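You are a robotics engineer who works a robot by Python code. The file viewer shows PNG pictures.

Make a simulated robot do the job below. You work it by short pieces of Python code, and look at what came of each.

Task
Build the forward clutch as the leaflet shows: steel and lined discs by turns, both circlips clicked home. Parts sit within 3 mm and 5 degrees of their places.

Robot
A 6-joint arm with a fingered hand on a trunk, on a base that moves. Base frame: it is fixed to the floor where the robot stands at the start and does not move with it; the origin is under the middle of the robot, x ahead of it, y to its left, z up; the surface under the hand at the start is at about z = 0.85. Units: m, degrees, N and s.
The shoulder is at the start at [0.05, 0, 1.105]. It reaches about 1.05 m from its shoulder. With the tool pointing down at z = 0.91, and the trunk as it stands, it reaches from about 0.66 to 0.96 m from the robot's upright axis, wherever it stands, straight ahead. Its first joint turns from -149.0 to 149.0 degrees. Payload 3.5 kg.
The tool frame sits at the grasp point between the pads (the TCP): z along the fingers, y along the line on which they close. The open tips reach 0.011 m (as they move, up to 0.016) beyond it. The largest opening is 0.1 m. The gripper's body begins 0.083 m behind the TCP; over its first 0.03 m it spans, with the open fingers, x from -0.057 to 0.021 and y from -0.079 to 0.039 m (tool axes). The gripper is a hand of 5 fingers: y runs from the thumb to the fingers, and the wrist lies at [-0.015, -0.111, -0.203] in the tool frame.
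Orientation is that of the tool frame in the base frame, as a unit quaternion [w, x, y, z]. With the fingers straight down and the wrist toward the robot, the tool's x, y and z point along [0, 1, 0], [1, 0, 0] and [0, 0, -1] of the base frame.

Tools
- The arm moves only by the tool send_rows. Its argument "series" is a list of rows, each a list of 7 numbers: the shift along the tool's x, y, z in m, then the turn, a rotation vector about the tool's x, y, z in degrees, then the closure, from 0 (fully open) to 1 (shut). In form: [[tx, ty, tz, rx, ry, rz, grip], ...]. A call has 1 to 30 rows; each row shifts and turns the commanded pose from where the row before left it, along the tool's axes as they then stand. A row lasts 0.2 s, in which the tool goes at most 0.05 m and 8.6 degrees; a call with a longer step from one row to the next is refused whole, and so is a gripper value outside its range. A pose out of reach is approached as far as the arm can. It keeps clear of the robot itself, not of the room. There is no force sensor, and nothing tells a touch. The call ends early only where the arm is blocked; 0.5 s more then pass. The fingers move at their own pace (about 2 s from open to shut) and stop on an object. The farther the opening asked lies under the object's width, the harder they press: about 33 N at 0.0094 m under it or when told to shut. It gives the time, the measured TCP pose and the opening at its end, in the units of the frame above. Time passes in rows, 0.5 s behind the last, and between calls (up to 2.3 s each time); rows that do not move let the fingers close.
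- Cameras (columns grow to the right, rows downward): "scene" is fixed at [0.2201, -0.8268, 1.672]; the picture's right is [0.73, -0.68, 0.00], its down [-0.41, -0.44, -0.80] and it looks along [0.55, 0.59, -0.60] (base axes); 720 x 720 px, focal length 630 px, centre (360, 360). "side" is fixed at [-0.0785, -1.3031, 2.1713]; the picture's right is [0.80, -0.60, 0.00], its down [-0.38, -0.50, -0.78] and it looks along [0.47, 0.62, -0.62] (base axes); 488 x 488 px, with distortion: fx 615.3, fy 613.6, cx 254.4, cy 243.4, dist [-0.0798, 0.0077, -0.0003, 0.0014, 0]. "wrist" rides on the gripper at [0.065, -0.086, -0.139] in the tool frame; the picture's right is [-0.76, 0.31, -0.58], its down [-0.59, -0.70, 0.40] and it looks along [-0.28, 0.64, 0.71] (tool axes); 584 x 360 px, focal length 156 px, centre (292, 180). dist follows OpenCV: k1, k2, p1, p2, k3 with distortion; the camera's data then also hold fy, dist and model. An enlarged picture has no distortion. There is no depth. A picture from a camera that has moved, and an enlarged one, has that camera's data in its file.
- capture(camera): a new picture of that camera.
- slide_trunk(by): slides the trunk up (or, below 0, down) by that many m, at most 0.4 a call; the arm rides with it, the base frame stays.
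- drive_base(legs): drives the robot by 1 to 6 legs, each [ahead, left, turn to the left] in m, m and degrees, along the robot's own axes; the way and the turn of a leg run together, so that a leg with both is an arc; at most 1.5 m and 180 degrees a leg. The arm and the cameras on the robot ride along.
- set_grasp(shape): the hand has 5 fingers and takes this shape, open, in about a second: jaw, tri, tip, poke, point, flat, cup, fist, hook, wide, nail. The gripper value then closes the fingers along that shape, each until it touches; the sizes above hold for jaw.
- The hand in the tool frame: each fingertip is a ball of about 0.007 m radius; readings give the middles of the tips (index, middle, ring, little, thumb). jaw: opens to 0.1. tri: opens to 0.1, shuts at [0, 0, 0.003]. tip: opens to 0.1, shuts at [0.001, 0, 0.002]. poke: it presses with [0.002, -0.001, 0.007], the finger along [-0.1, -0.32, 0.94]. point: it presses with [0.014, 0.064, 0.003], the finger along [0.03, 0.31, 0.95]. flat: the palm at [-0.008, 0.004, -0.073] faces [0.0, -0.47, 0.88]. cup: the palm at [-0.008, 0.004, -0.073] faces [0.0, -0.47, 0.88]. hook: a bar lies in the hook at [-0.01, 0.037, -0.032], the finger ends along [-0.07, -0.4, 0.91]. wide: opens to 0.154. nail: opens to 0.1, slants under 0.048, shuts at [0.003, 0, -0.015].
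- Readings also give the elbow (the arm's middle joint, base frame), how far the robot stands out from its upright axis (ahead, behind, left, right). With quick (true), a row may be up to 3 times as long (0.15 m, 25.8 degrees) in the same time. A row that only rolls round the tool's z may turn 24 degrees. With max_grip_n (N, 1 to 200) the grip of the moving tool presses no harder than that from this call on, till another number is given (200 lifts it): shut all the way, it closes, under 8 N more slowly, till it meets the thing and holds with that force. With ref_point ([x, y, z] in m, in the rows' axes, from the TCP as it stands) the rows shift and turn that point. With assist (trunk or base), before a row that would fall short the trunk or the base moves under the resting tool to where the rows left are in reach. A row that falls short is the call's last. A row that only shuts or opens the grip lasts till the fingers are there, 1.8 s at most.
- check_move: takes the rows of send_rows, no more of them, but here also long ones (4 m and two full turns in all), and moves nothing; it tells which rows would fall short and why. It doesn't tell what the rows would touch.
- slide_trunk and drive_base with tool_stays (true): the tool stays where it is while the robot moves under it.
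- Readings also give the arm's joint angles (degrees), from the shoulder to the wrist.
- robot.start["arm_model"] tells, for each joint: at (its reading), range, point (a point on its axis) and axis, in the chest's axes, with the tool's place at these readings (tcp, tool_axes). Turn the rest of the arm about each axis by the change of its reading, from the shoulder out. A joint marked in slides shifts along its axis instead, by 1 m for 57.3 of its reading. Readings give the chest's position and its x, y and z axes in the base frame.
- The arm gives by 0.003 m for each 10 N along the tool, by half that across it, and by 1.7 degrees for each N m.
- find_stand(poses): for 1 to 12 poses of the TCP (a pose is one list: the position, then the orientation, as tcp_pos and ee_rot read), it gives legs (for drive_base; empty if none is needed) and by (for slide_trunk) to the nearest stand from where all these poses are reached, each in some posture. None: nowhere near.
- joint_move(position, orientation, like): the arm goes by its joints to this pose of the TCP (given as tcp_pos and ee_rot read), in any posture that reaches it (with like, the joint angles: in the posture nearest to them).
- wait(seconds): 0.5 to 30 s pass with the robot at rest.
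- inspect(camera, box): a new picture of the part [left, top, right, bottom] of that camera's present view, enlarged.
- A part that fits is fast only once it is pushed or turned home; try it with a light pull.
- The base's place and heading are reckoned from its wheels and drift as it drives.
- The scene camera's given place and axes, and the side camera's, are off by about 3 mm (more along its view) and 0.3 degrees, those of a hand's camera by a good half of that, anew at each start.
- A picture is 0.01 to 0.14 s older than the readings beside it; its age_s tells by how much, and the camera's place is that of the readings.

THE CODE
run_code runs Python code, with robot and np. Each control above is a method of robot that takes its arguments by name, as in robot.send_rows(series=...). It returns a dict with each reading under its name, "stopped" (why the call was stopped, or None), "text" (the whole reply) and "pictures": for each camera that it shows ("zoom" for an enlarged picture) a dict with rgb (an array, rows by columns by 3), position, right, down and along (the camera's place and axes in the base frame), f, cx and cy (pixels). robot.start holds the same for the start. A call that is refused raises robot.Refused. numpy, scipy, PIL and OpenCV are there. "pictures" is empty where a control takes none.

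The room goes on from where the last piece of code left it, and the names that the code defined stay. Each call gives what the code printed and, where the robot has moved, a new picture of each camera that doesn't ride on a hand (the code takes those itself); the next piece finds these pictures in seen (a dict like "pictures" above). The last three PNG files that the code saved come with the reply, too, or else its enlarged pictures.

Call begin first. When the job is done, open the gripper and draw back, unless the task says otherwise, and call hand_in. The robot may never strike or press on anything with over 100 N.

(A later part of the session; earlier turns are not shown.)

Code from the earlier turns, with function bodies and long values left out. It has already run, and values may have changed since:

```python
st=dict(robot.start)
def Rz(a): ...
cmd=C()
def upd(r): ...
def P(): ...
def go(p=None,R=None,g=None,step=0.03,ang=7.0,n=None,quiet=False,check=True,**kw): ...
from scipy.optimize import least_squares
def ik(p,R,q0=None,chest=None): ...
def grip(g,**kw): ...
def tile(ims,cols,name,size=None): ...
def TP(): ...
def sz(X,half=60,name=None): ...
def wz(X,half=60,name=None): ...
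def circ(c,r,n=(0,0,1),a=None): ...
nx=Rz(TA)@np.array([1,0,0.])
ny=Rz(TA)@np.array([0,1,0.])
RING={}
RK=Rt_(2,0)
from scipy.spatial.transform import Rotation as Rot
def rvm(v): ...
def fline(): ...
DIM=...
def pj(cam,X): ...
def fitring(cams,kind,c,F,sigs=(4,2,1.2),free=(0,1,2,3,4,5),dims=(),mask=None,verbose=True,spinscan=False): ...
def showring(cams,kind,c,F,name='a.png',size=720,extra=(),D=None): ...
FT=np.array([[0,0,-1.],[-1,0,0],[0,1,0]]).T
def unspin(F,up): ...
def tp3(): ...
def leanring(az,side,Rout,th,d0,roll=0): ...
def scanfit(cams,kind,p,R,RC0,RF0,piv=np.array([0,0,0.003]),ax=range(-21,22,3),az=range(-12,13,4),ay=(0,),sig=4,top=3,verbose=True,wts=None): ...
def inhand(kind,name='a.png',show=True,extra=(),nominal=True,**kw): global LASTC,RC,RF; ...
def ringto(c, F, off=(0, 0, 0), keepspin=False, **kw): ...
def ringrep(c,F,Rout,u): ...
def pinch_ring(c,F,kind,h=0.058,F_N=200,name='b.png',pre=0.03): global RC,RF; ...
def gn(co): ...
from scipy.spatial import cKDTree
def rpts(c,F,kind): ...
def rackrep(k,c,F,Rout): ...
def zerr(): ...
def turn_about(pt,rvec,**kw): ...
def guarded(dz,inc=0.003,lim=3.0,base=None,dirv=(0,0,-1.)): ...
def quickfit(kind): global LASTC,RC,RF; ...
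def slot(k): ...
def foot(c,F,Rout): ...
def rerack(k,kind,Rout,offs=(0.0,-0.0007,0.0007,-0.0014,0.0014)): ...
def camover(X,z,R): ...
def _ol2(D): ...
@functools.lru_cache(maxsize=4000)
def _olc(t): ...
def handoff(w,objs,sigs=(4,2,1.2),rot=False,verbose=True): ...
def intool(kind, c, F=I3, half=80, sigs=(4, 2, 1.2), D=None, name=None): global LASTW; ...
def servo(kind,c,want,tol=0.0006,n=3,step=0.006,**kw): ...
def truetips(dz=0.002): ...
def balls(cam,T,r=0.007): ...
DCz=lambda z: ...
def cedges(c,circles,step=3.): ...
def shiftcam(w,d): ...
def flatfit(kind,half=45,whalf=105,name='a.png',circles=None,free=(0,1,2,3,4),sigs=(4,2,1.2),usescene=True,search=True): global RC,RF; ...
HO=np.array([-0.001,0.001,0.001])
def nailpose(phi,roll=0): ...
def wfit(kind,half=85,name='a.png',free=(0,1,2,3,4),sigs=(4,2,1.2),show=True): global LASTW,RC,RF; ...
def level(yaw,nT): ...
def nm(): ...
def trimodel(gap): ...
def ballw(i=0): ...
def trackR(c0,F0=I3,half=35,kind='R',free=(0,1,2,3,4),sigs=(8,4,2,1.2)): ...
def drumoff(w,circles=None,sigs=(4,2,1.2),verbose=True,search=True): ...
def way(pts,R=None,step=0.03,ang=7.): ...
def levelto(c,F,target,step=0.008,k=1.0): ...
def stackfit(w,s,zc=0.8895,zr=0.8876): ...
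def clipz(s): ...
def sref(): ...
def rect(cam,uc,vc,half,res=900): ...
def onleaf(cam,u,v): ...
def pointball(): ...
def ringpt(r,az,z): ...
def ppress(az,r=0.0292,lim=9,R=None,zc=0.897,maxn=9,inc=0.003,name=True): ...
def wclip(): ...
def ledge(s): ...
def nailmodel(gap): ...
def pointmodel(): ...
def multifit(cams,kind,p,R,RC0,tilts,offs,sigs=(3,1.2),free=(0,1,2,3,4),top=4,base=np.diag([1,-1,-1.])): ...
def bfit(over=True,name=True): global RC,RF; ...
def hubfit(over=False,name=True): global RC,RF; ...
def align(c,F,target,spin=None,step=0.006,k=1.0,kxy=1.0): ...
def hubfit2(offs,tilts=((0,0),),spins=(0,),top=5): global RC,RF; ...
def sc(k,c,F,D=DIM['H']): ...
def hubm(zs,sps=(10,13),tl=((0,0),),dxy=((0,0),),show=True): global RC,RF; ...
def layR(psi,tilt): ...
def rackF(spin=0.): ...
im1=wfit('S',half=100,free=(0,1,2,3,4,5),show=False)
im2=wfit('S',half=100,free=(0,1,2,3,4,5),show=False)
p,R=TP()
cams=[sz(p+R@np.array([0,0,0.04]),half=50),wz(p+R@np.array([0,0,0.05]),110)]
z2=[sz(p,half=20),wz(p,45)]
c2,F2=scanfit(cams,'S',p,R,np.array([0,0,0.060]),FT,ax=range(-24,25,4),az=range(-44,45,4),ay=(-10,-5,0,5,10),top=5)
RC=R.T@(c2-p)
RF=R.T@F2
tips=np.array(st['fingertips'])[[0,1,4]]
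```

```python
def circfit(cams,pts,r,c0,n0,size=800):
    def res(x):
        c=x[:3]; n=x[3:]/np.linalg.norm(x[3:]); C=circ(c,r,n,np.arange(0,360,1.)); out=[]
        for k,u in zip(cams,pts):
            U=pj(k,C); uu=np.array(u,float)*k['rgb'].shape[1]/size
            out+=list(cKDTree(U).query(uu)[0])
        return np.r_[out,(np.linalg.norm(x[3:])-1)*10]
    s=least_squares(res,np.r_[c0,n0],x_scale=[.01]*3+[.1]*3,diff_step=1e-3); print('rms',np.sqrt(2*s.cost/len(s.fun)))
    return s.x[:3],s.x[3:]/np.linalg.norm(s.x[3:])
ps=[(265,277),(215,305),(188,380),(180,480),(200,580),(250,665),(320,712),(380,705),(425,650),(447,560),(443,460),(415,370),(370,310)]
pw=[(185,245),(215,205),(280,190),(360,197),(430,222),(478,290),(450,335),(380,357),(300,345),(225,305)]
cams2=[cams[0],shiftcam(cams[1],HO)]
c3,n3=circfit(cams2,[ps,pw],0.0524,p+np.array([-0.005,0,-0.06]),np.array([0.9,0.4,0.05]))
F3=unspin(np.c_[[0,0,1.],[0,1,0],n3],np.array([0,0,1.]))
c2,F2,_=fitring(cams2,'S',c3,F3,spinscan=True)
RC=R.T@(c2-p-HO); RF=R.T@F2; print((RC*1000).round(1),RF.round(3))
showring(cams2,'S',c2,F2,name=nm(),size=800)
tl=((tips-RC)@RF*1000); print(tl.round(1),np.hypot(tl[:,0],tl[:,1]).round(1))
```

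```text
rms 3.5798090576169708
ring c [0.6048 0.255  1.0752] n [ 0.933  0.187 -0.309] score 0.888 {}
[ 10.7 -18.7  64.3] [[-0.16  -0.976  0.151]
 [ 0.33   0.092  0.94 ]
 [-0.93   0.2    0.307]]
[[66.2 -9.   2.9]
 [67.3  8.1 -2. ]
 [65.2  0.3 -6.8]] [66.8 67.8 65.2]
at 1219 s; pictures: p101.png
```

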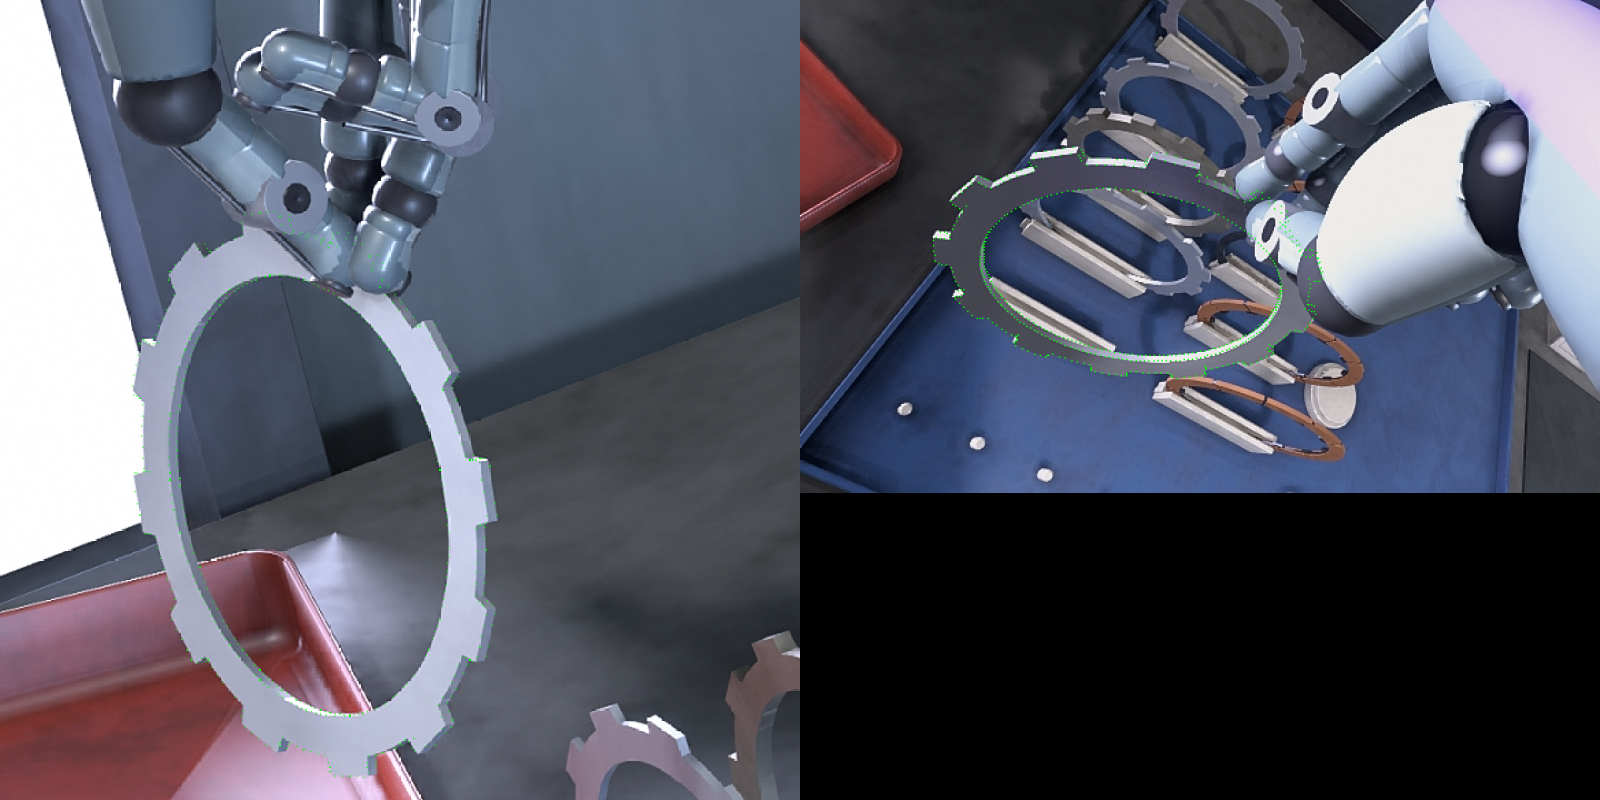

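```python
def ringgo(c,F,**kw):
    R=F@RF.T; p=np.array(c)-R@RC
    p0,R0=TP(); Q=R@R0.T
    go(cmd.p+(p-(p0+HO)),Q@cmd.R,**kw)
Rg=rackF()@RF.T; pg=RING['S1']+[0,0,0.045]-Rg@RC; print(pg,ik(pg,Rg)[0].round(1))
ringgo(RING['S1']+[0,0,0.042],rackF(),step=0.008,ang=2)
def qf(kind,half=55,show=True,sigs=(3,1.3),free=None):
    global RC,RF,LASTC
    p,R=TP(); cams=[sz(p+HO+R@RC,half=half),shiftcam(wz(p+R@RC,110),HO)]; p=p+HO
    c,F,_=fitring(cams,kind,p+R@RC,R@RF,sigs=sigs,free=free or ((0,1,2,3,4) if kind=='L' else (0,1,2,3,4,5))); RC=R.T@(c-p); RF=R.T@F; LASTC=cams
    tl=((np.array(st['fingertips'])[[0,1,4]]-RC)@RF*1000); print(' RC',(RC*1000).round(1),'tips in ring',tl.round(1).tolist())
    if show: showring(cams,kind,c,F,name=nm(),size=800)
    return c,F
c,F=qf('S'); rackrep('S1',c,F,0.067)
```

```text
[0.6204 0.2443 1.0318] [-38.1  98.1   0.    5.8 -46.7 -63.4  48.2]
t 1222.5 tcp [0.6233 0.2419 1.0294] err mm [-1.3  0.7  2.5] rot err [ 0.07 -0.12  0.16] gap 0.0 q [-37.7, 97.8, 0.0, 5.7, -46.6, -62.5, 48.4] trunk [-0.6, 0.11] stop None
ring c [0.6241 0.2441 0.9603] n [ 0.999  0.053 -0.006] score 0.849 {}
 RC [ 10.9 -19.7  65. ] tips in ring [[67.3, -8.9, 3.4], [68.4, 7.4, -2.1], [66.2, -0.6, -6.7]]
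bottom: across -0.6 along 0.4 above slot top 15.3; tilt -0.3 twist 1.0 spin -0.9
at 1222 s; pictures: scene, side, p102.png
```

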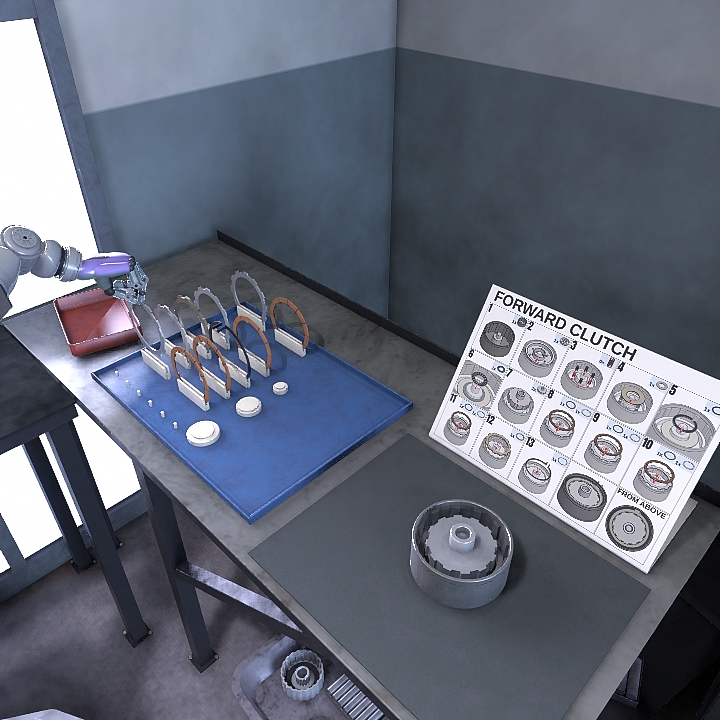

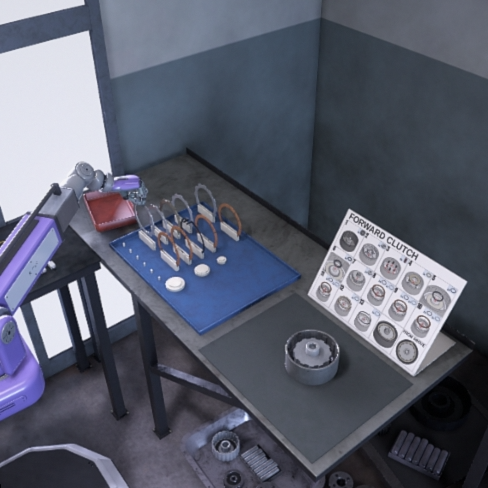

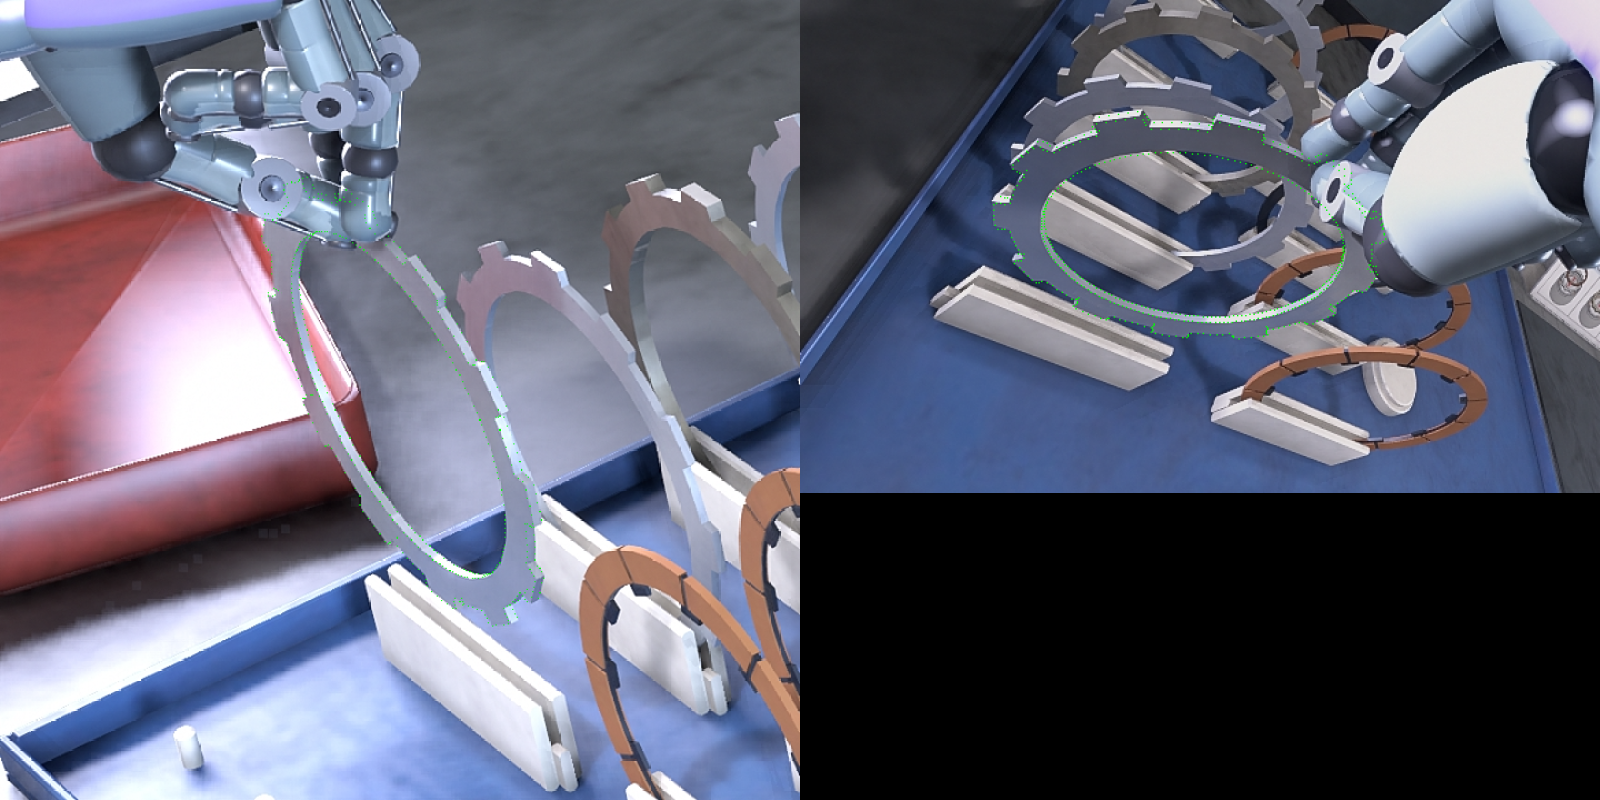

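```python
go(cmd.p+nx*0.0007+[0,0,-0.009],Rz(-1)@cmd.R,step=0.004,quiet=True)
c,F=qf('S',show=False); rackrep('S1',c,F,0.067)
b=c-unspin(F,np.array([0,0,1.]))[:,0]*0.067; e=0.0001-(b-RING['S1'])@nx
go(cmd.p+nx*e*0.8,quiet=True); print(zerr())
ok=guarded(0.014,inc=0.002,lim=2.5)
c,F=qf('S'); rackrep('S1',c,F,0.067)
```

```text
ring c [0.6246 0.244  0.9511] n [ 0.999  0.039 -0.008] score 0.844 {}
 RC [ 11.2 -19.5  65. ] tips in ring [[67.2, -9.0, 3.1], [68.4, 7.3, -2.4], [66.1, -0.7, -6.9]]
bottom: across -0.2 along 0.3 above slot top 6.1; tilt -0.5 twist 0.2 spin -1.1
2.286824614271099
contact after 12.0 mm [np.float64(-0.8), np.float64(-0.6), np.float64(-2.0), np.float64(-0.2), np.float64(2.3), np.float64(3.9)]
ring c [0.6249 0.2443 0.943 ] n [ 0.998  0.067 -0.01 ] score 0.806 {}
 RC [ 10.  -18.9  63.4] tips in ring [[65.6, -6.9, 2.5], [65.6, 8.8, -3.0], [64.1, -2.0, -6.7]]
bottom: across -0.1 along 0.5 above slot top -2.0; tilt -0.6 twist 1.8 spin 0.4
at 1227 s; pictures: scene, side, p103.png
```

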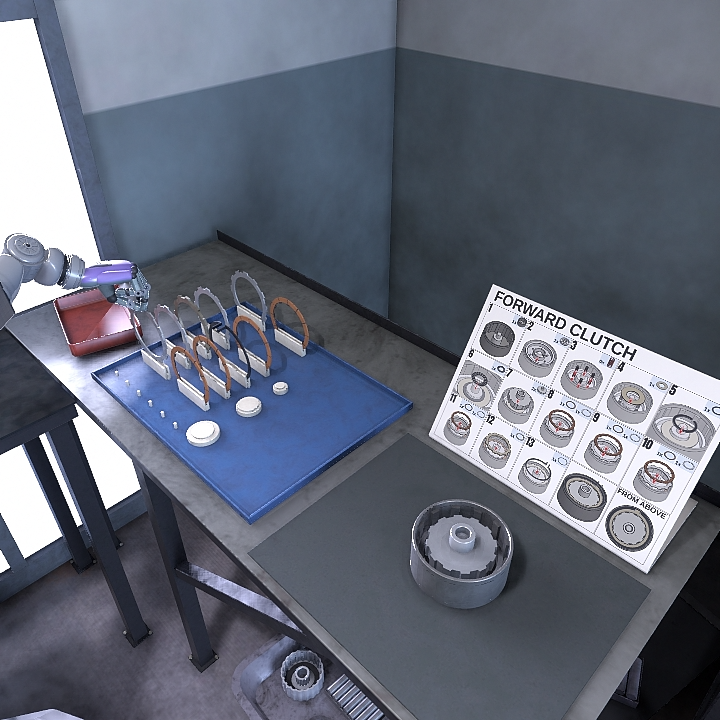

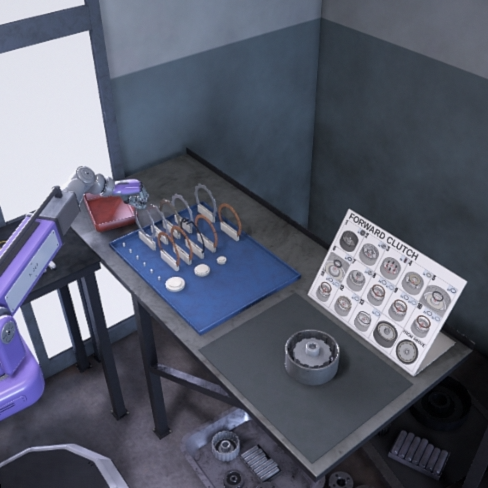

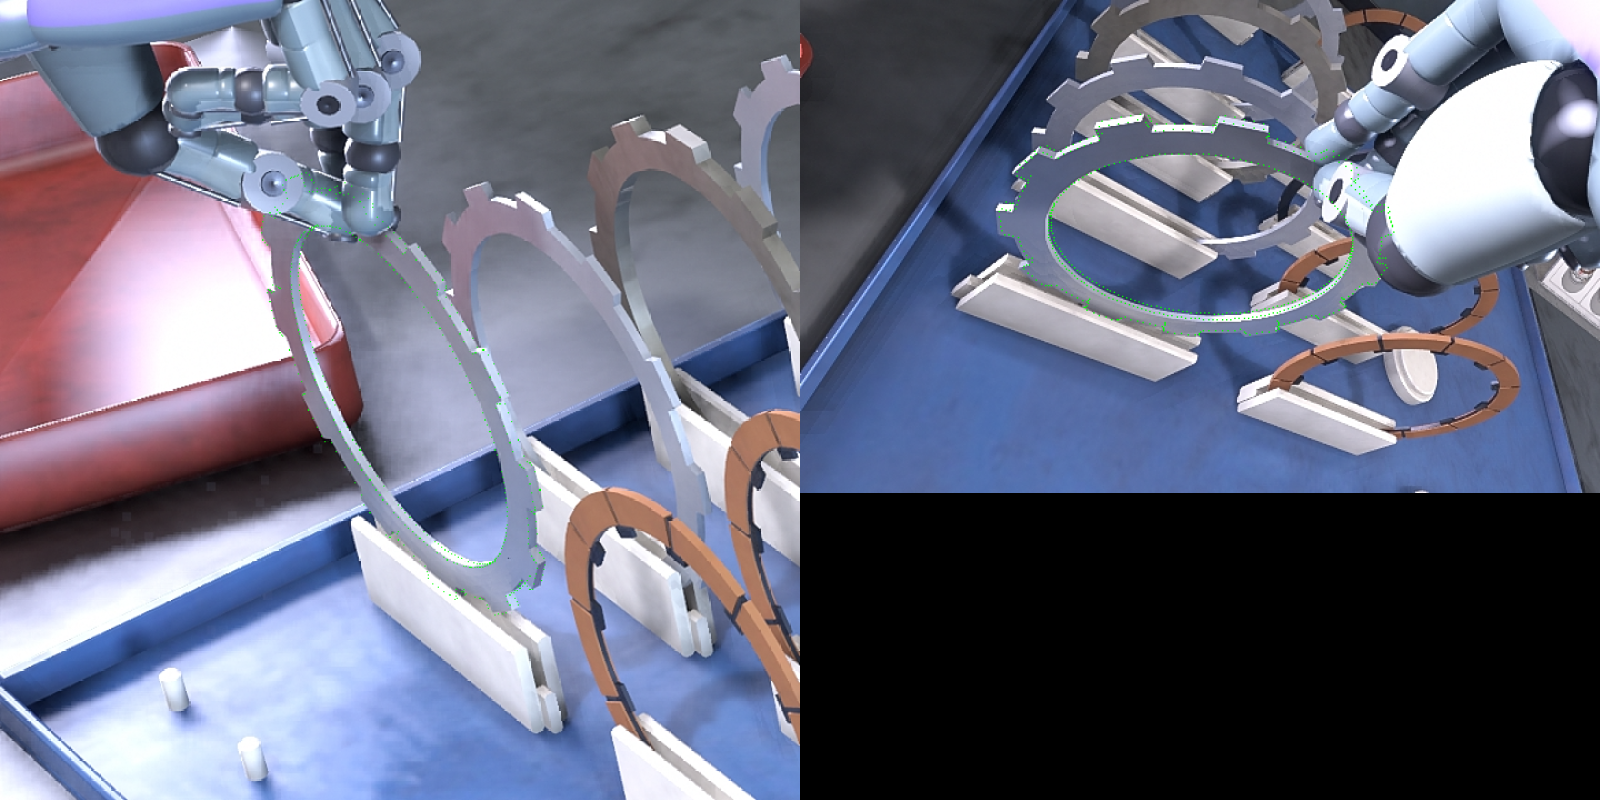

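```python
def rerack2(k,kind,Rout,offs):
    for off in offs:
        for it in range(3):
            c,F=qf(kind,show=False); b=c-unspin(F,np.array([0,0,1.]))[:,0]*Rout; e=off-(b-RING[k])@nx; dz=0.8795-b[2]; tw=np.degrees(F[:,2]@ny)
            if abs(e)<0.0003 and abs(dz)<0.0015 and abs(tw)<0.8: break
            if dz>0.0015: go(cmd.p+[0,0,dz+max(zerr()-2,0)*1e-3],step=0.003,quiet=True); continue
            go(cmd.p+nx*e*0.85,Rz(-tw*0.8)@cmd.R,step=0.003,quiet=True)
        rackrep(k,c,F,Rout); z0=cmd.p[2]
        ok=guarded(0.010,inc=0.002,base=2.0,lim=2.5)
        if ok: return True
        go(np.r_[cmd.p[:2],z0],step=0.003,quiet=True)
    return False
print(rerack2('S1','S',0.067,(-0.0008,0.0008,-0.0015,0.0015)))
c,F=qf('S'); rackrep('S1',c,F,0.067)
```

```text
ring c [0.6249 0.2443 0.943 ] n [ 0.998  0.068 -0.007] score 0.797 {}
 RC [ 10.  -18.9  63.4] tips in ring [[65.6, -7.0, 2.7], [65.6, 8.7, -2.8], [64.1, -2.1, -6.5]]
ring c [0.6243 0.2459 0.9459] n [ 0.997  0.082 -0.003] score 0.843 {}
 RC [ 13.5 -20.4  64.8] tips in ring [[68.5, -8.7, 3.8], [68.5, 7.9, -2.2], [65.6, -1.2, -5.9]]
ring c [0.6242 0.2465 0.9459] n [ 0.998  0.055 -0.   ] score 0.831 {}
 RC [ 13.9 -20.4  64.7] tips in ring [[68.5, -8.6, 2.2], [68.6, 7.6, -2.3], [65.2, -2.3, -7.5]]
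bottom: across -0.1 along 2.8 above slot top 0.9; tilt -0.0 twist 1.2 spin -3.7
free [np.float64(-1.2), np.float64(-0.3), np.float64(-0.7), np.float64(-0.7), np.float64(-0.9)]
True
ring c [0.6234 0.248  0.9363] n [0.998 0.053 0.015] score 0.796 {}
 RC [ 15.3 -20.   64.1] tips in ring [[67.8, -8.4, 2.9], [68.3, 7.8, -1.9], [64.8, -2.2, -7.0]]
bottom: across 0.2 along 4.3 above slot top -8.6; tilt 0.9 twist 1.1 spin -4.7
at 1232 s; pictures: scene, side, p104.png
```

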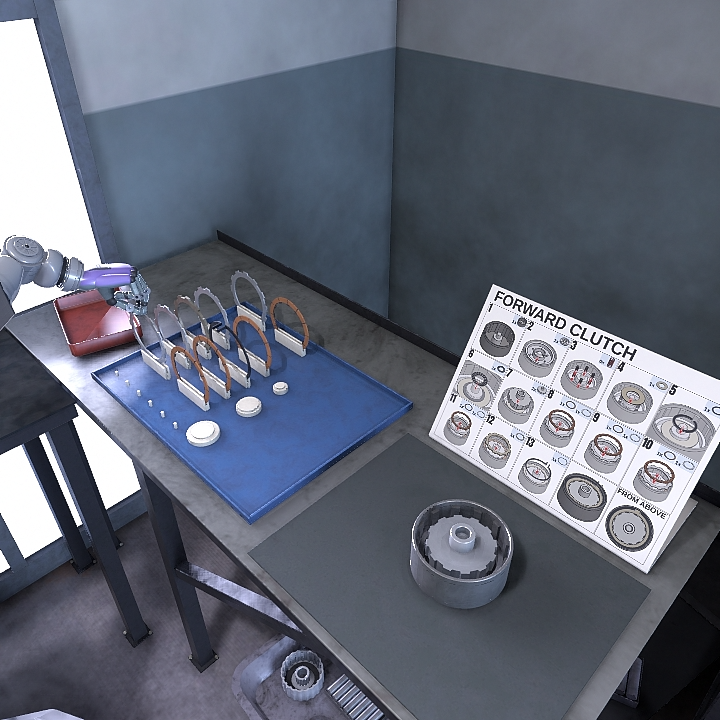

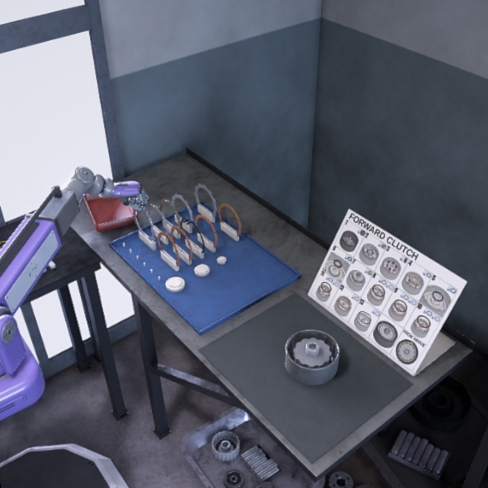

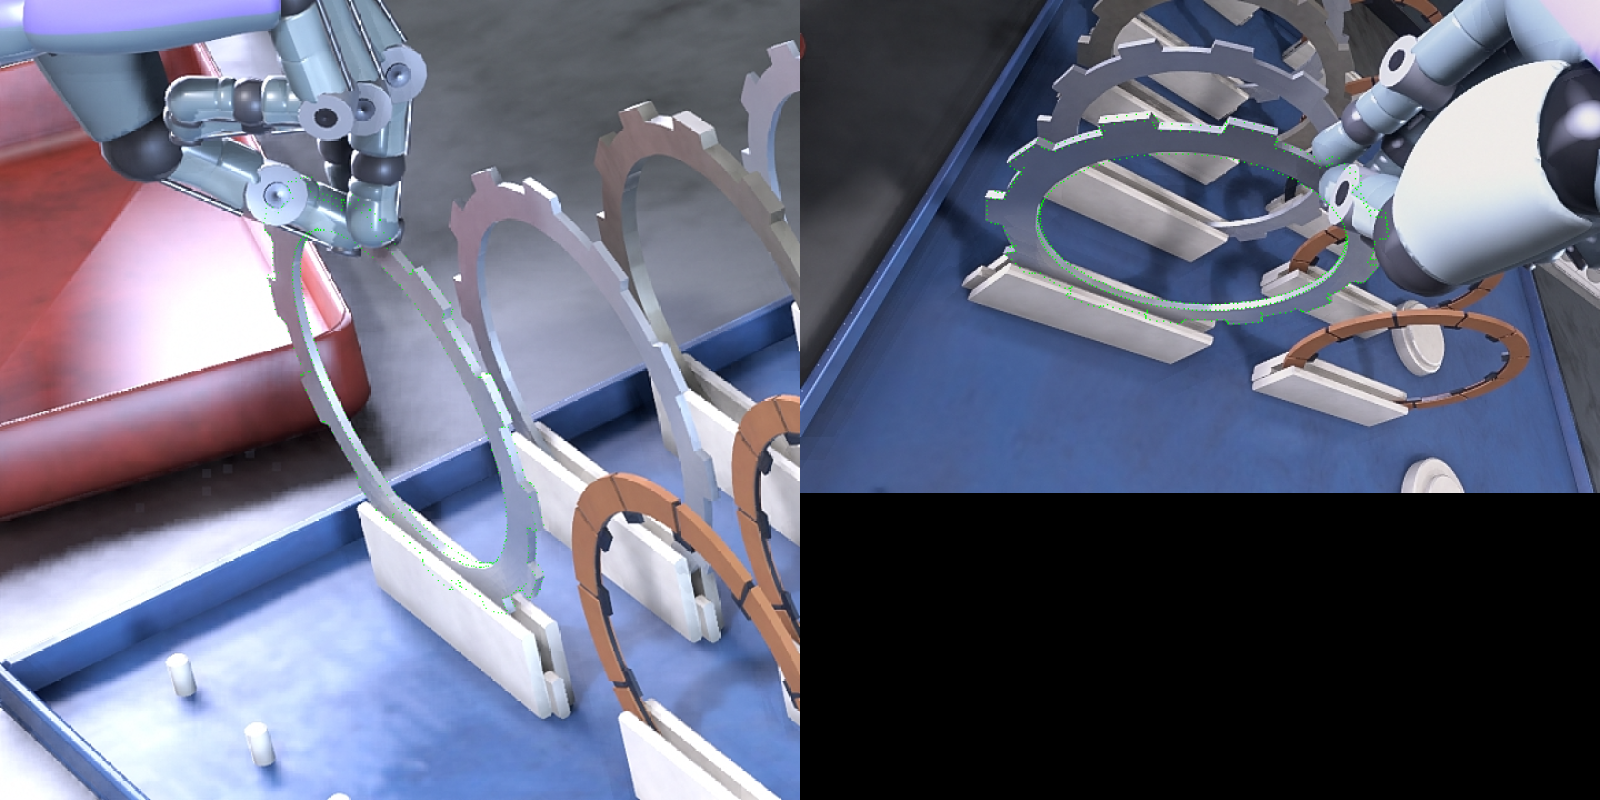

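```python
Ft=rackF()@rvm([0,0,0]); ct=RING['S1']+[0,0,c[2]-RING['S1'][2]]
Q=Rot.from_rotvec(nx*np.radians(-4.7)).as_matrix()
print(np.degrees((Q@F)[:,0]@ny))
turn_about(cmd.p+(c-TP()[0]-HO),nx*(-4.7 if abs((Q@F)[:,0]@ny)<0.02 else 4.7),ang=2,step=0.002,quiet=True)
go(cmd.p-ny*0.0043,step=0.002,quiet=True)
c,F=qf('S',show=False); rackrep('S1',c,F,0.067)
ok=guarded(c[2]-RING['S1'][2]-0.001,inc=0.002,base=2.0,lim=2.5)
c,F=qf('S'); rackrep('S1',c,F,0.067)
```

```text
-0.05204913344137357
ring c [0.6233 0.2472 0.9354] n [0.999 0.053 0.006] score 0.799 {}
 RC [ 18.8 -21.1  63.4] tips in ring [[67.1, -10.3, 3.8], [70.3, 7.8, -3.8], [66.5, -0.5, -7.1]]
bottom: across -0.4 along 3.6 above slot top -9.6; tilt 0.4 twist 1.1 spin -3.3
free [np.float64(0.3), np.float64(-1.0), np.float64(-0.6), np.float64(-1.0), np.float64(-0.1), np.float64(-1.0), np.float64(-0.8), np.float64(1.1)]
ring c [0.6239 0.2482 0.9214] n [0.999 0.05  0.008] score 0.708 {}
 RC [ 19.4 -20.7  63.4] tips in ring [[67.2, -9.9, 3.3], [70.4, 8.2, -4.1], [65.5, -1.6, -7.6]]
bottom: across 0.3 along 4.6 above slot top -23.6; tilt 0.5 twist 0.8 spin -3.3
at 1238 s; pictures: scene, side, p105.png
```

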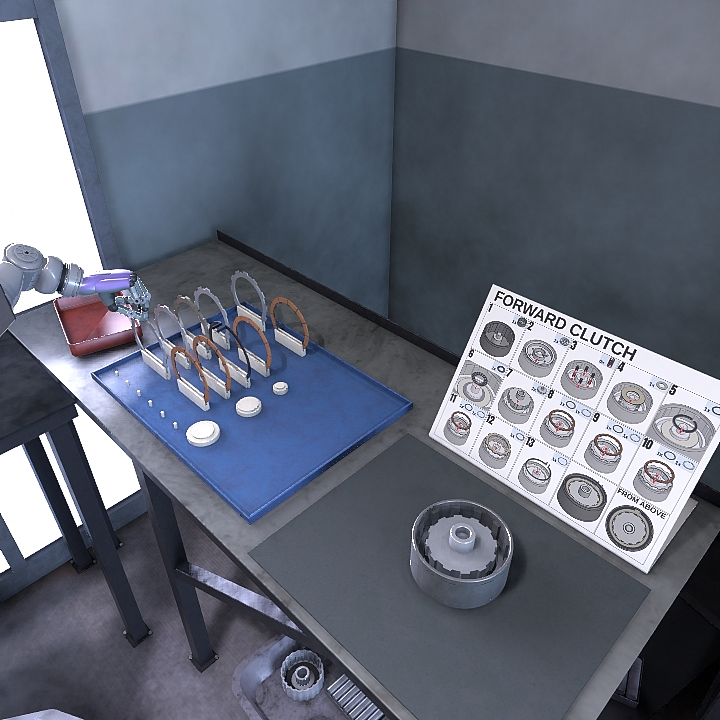

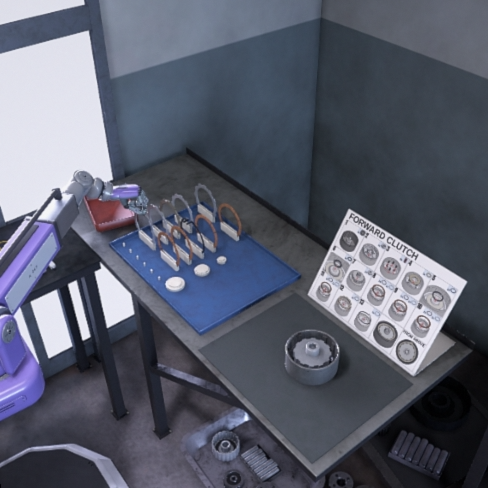

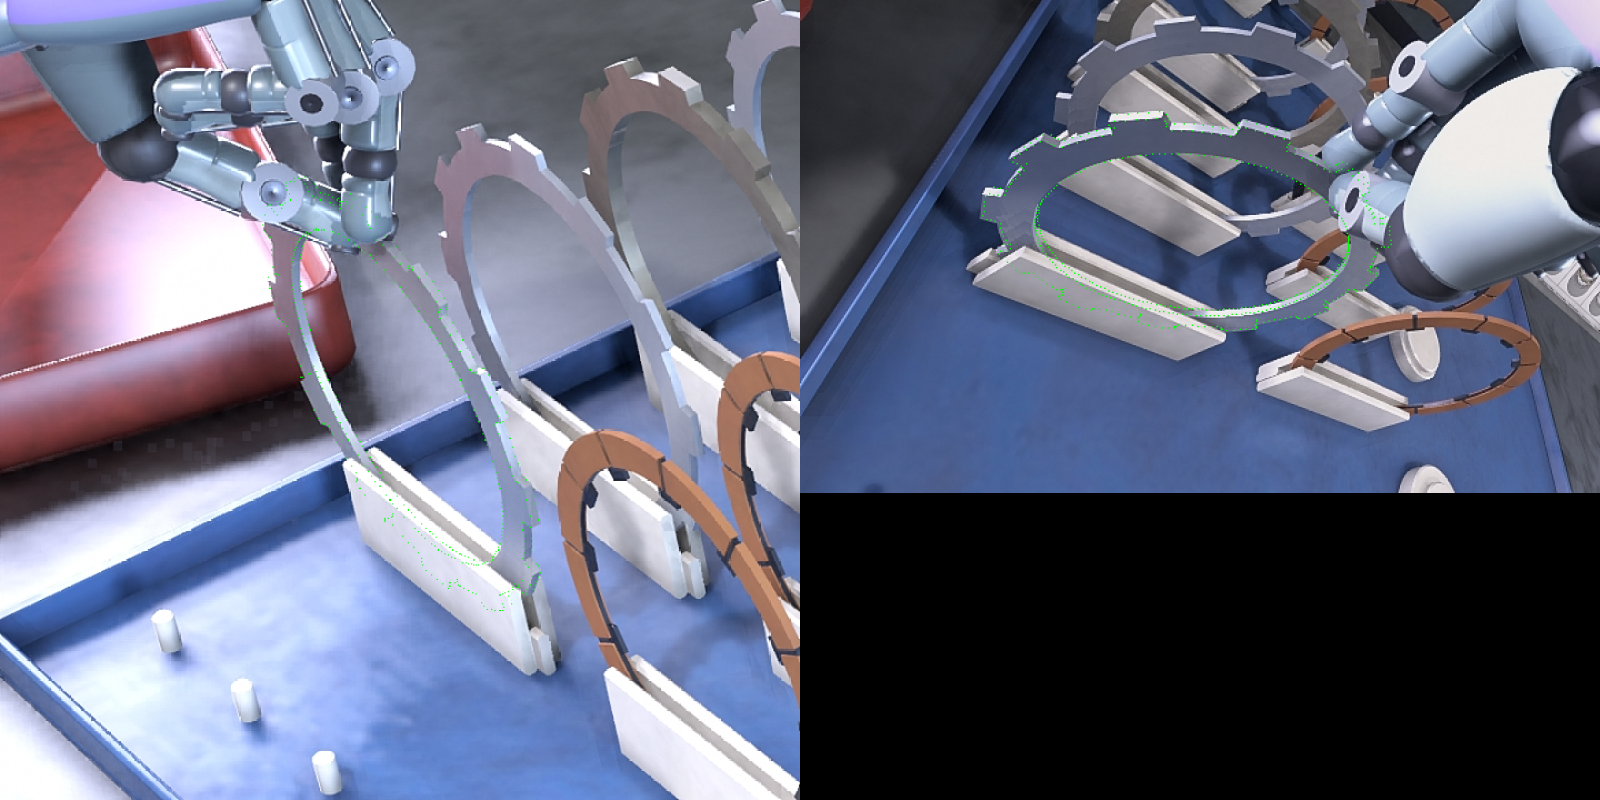

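```python
grip(0.8); go(cmd.p+[0,0,0.025],step=0.006,quiet=True)
go(RING['S1']+[0.002,-0.002,0.092],RK,step=0.01,ang=5)
def rackfit(k,kind,spin0=0,show=False):
    p,R=TP(); s=sz(RING[k],55); w=wz(RING[k]-HO,100)
    free=(1,2,3,4) if kind=='L' else (1,2,3,4,5)
    c0=RING[k].copy(); F0=rackF(spin0)
    c,F,_=fitring([s],kind,c0,F0,free=(1,) if kind=='L' else (1,5),sigs=(3,2,1.2),spinscan=kind!='L',verbose=False)
    d=handoff(shiftcam(w,HO),[(DIM[kind],c,F)],verbose=True); HO[:]=HO+d; w=shiftcam(w,HO)
    c,F,_=fitring([s,w],kind,c,F,sigs=(2,1.2),free=(0,1,2,3,4) if kind=='L' else (0,1,2,3,4,5))
    v=R.T@(c-p-HO); print('in tool',(v*1000).round(1),'HO',(HO*1000).round(1),'tilt %.1f twist %.1f spin %.1f'%(np.degrees(F[2,2]),np.degrees(F[:,2]@ny),np.degrees(F[:,0]@ny)))
    if show: showring([s,w],kind,c,F,name=nm(),size=800)
    return c,F,v
c,F,v=rackfit('S1','S',show=True)
```

```text
t 1243.5 tcp [0.6241 0.2417 1.0132] err mm [-2.2  0.   2.1] rot err [-0.08 -0.24  0.27] gap 0.0229 q [-30.5, 100.6, 0.0, 7.3, -18.0, -67.8, 30.1] trunk [-0.6, 0.11] stop None
hand off [0.  0.3 0.9] score 0.749
ring c [0.6246 0.2338 0.919 ] n [0.999 0.042 0.001] score 0.717 {}
in tool [-10.9   2.   94.9] HO [-3.2  3.   1.7] tilt 0.1 twist 0.4 spin 14.7
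at 1243 s; pictures: scene, side, p106.png
```

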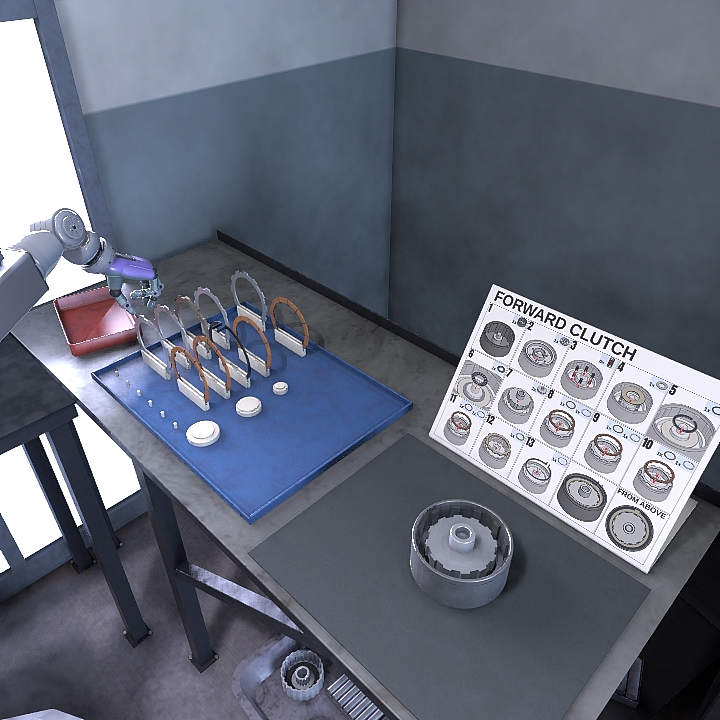

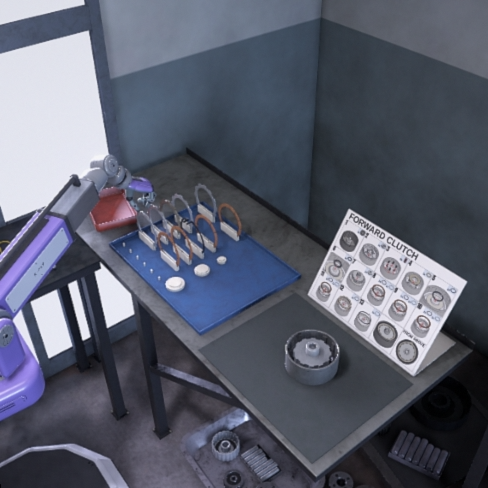

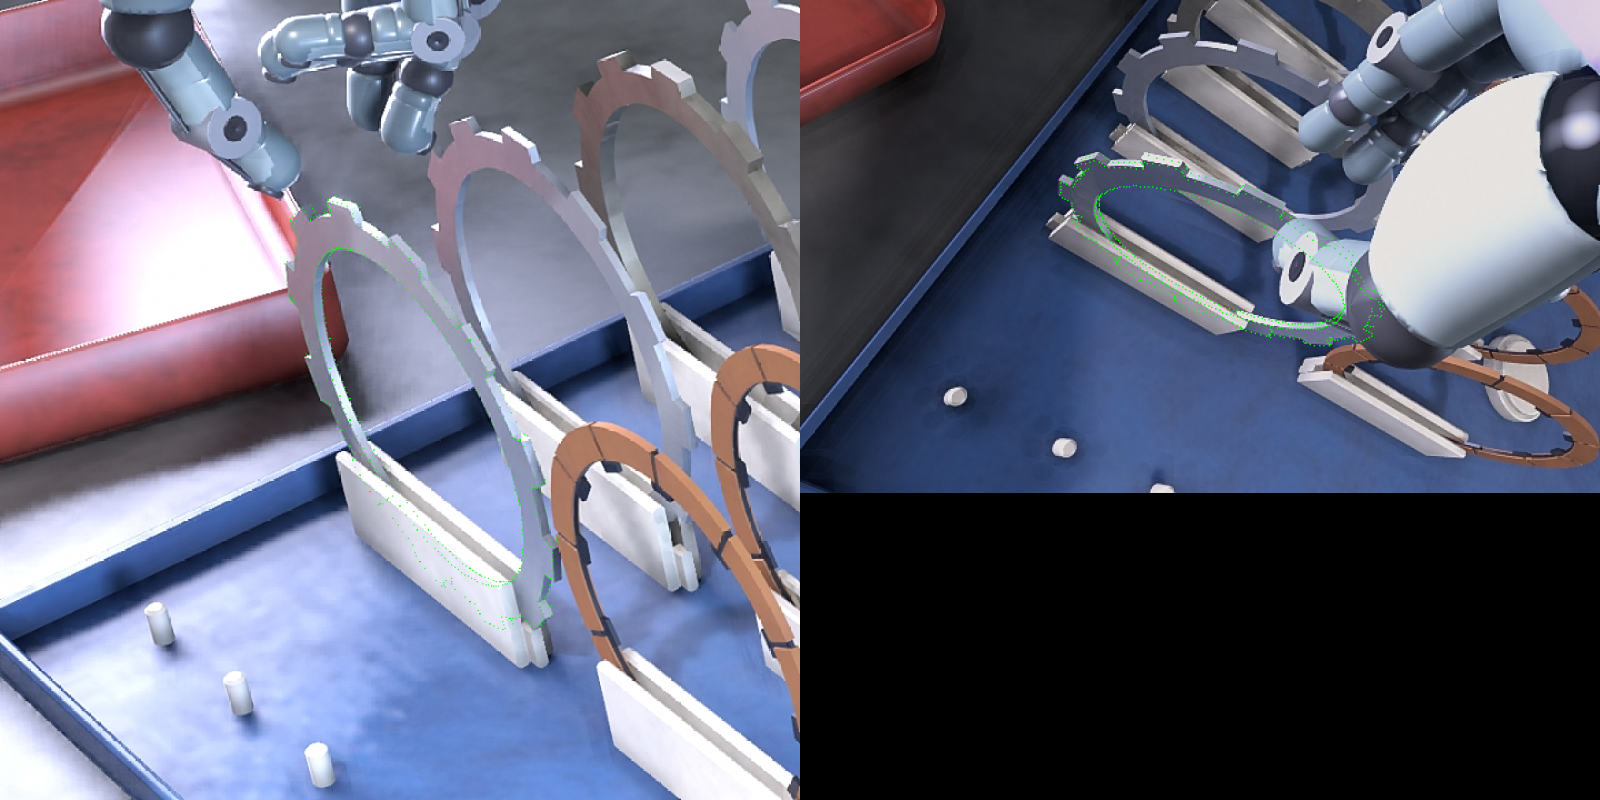

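```python
RING['S1']=c.copy(); cS,FS=c.copy(),F.copy()
want=np.array([0,-0.0005,0.058]); e=v-want
go(cmd.p+cmd.R@np.array([e[0],e[1],0]),step=0.004,quiet=True); go(cmd.p+cmd.R@np.array([0,0,e[2]]),step=0.008,quiet=True)
v=servo('S',cS,want,F=FS,half=100,n=3)
def logt(tag=''): print(tag,st['t'],tp3(),st['finger_gap'],((P()-cmd.p)*1000).round(1))
grip(0.88); logt()
grip(0.95); logt()
grip(1.0,max_grip_n=200); logt()
for i in range(3): upd(robot.wait(seconds=1)); logt()
p,R=TP(); RC=R.T@(cS-p-HO); RF=R.T@FS
c,F=qf('S')
```

```text
in tool [ 0.7 -0.  57. ] HO [-3.2  2.2  0.8]
in tool [ 0.6 -0.9 59.1] HO [-3.2  2.1  1.6]
in tool [-0.3 -1.6 55.7] HO [-2.3  1.9 -0.6]
 1248.8 [[8.9, 13.0, 2.9], [-9.0, 12.4, 3.8], [-0.3, -13.9, 3.3]] 0.0124 [-3.2  1.4  1.7]
 1249.8 [[8.1, 11.0, 3.2], [-9.4, 9.2, 4.1], [0.5, -8.3, 2.9]] 0.0072 [-3.2  1.4  1.7]
 1250.6 [[9.4, 6.5, 2.7], [-8.7, 7.1, 2.9], [1.2, -3.6, 1.9]] 0.0 [-3.   1.4  1.4]
 1251.6 [[7.1, 6.8, 2.3], [-8.7, 7.1, 2.9], [0.4, -4.0, 0.2]] 0.0003 [-3.1  1.4  1.4]
 1252.6 [[7.1, 6.8, 2.3], [-8.7, 7.1, 2.9], [0.4, -4.0, 0.2]] 0.0003 [-3.1  1.4  1.4]
 1253.6 [[7.1, 6.8, 2.3], [-8.7, 7.1, 2.9], [0.4, -4.0, 0.2]] 0.0004 [-3.1  1.4  1.4]
ring c [0.6254 0.2336 0.9194] n [ 0.999  0.03  -0.016] score 0.724 {}
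 RC [-0.7  0.8 56.8] tips in ring [[54.7, 6.5, 5.0], [50.1, 21.6, 5.4], [54.8, 13.5, -5.8]]
at 1254 s; pictures: scene, side, p107.png
```

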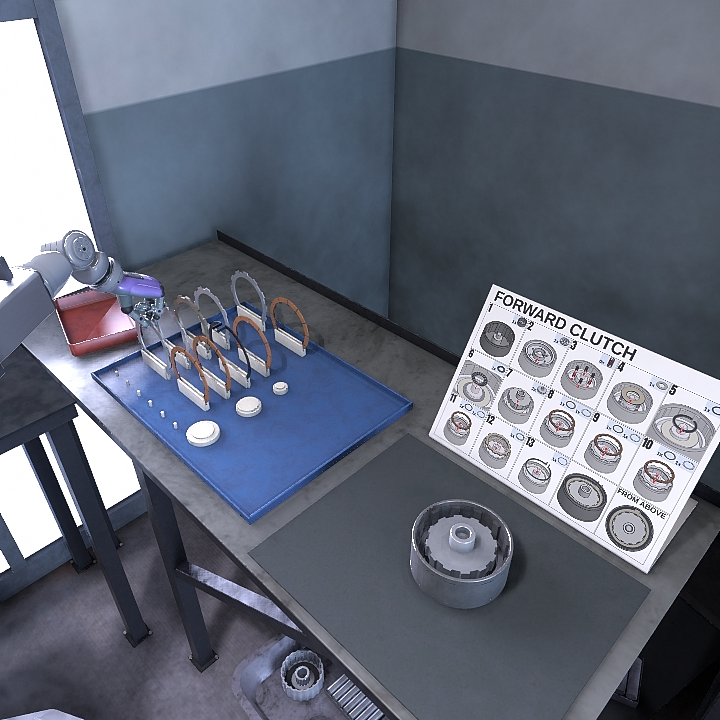

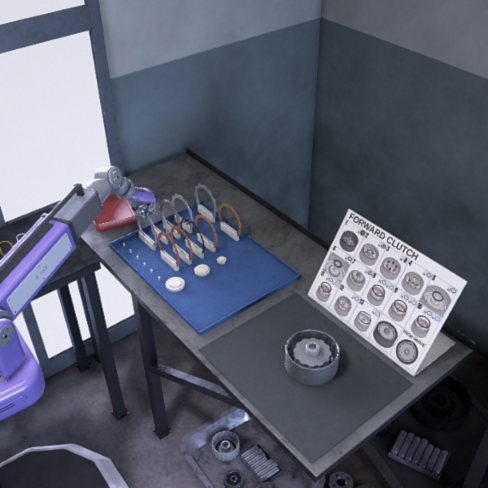

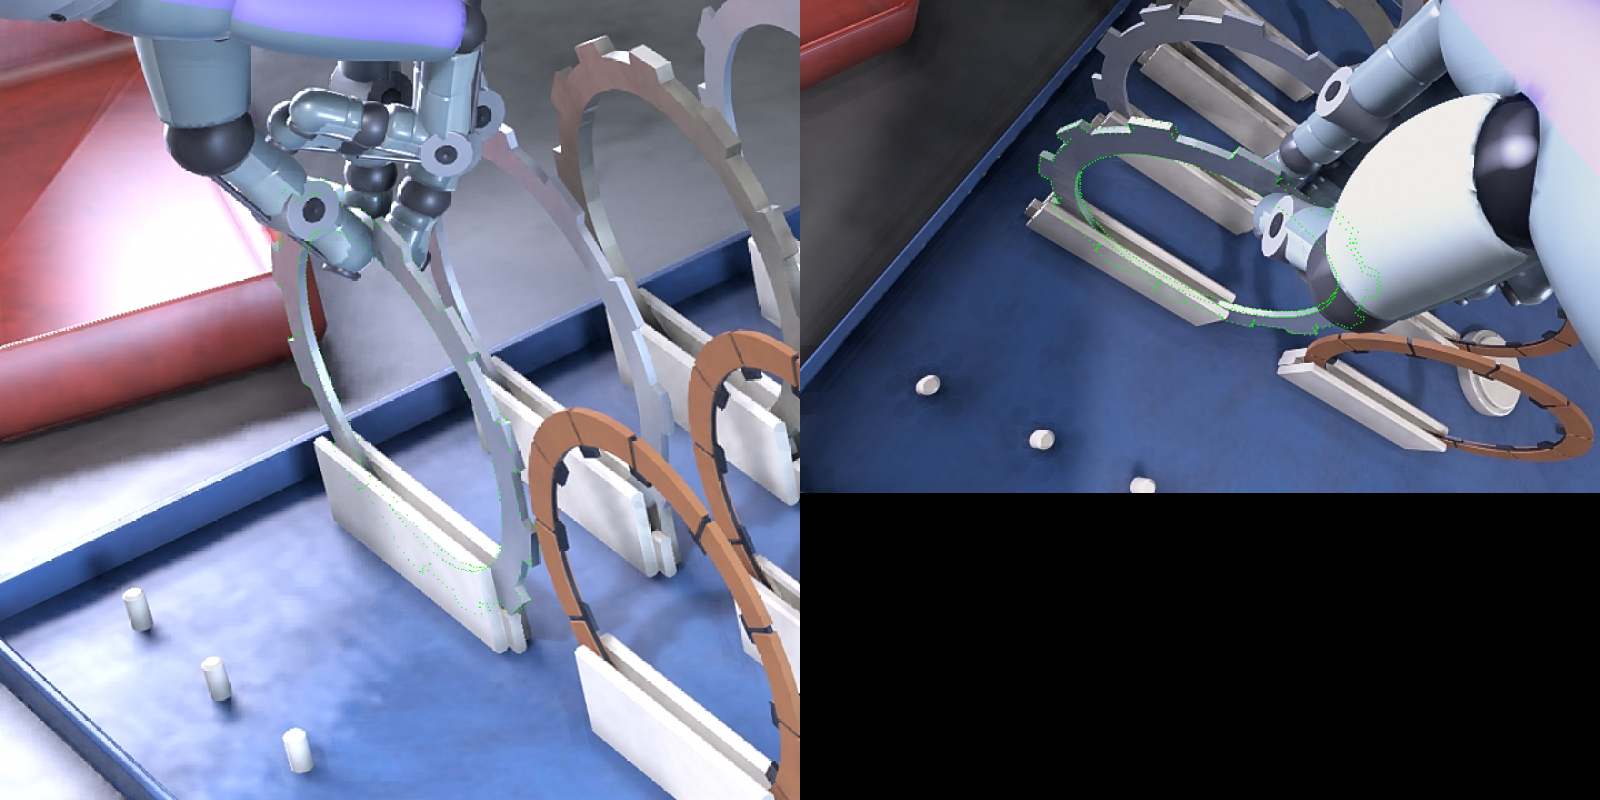

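```python
go(cmd.p-nx*0.001,quiet=True)
for i in range(4):
    go(cmd.p+[0,0,0.003],step=0.003,quiet=True); logt()
c,F=qf('S',show=False)
for i in range(3):
    go(cmd.p+[0,0,0.008],step=0.004,quiet=True); logt()
c,F=qf('S')
```

```text
1254.4 [[7.1, 6.8, 2.3], [-8.7, 7.1, 2.9], [0.4, -4.0, 0.2]] 0.0004 [-2.8 -0.   0.1]
 1255.0 [[7.1, 6.8, 2.3], [-9.2, 5.8, 3.1], [0.0, -5.2, 0.6]] 0.0 [-3.1  1.1  0.5]
 1255.6 [[7.1, 6.8, 2.3], [-9.2, 5.8, 3.1], [0.0, -5.2, 0.6]] 0.0 [-3.5  0.8  0.2]
 1256.0 [[7.1, 6.8, 2.3], [-9.2, 5.8, 3.1], [0.0, -5.2, 0.6]] 0.0 [-2.9  1.2  0.4]
ring c [0.6247 0.2341 0.9308] n [1.   0.03 0.  ] score 0.741 {}
 RC [ 0.   1.  56.8] tips in ring [[54.7, 5.8, 5.7], [50.1, 21.4, 4.8], [54.6, 13.1, -6.3]]
 1256.8 [[7.1, 6.8, 2.3], [-9.2, 5.8, 3.1], [0.0, -5.2, 0.6]] 0.0 [-3.2  0.2 -0. ]
 1257.5 [[7.1, 6.8, 2.3], [-9.2, 5.8, 3.1], [0.0, -5.2, 0.6]] 0.0 [-2.4  1.2  0.7]
 1258.3 [[7.1, 6.8, 2.3], [-9.2, 5.8, 3.1], [0.0, -5.2, 0.6]] 0.0 [-2.6  0.9  0.7]
ring c [0.6256 0.2339 0.9551] n [ 1.     0.024 -0.015] score 0.570 {}
 RC [-0.2  1.7 56.7] tips in ring [[54.6, 5.9, 4.1], [50.0, 21.6, 3.3], [54.4, 13.3, -7.9]]
at 1258 s; pictures: scene, side, p108.png
```

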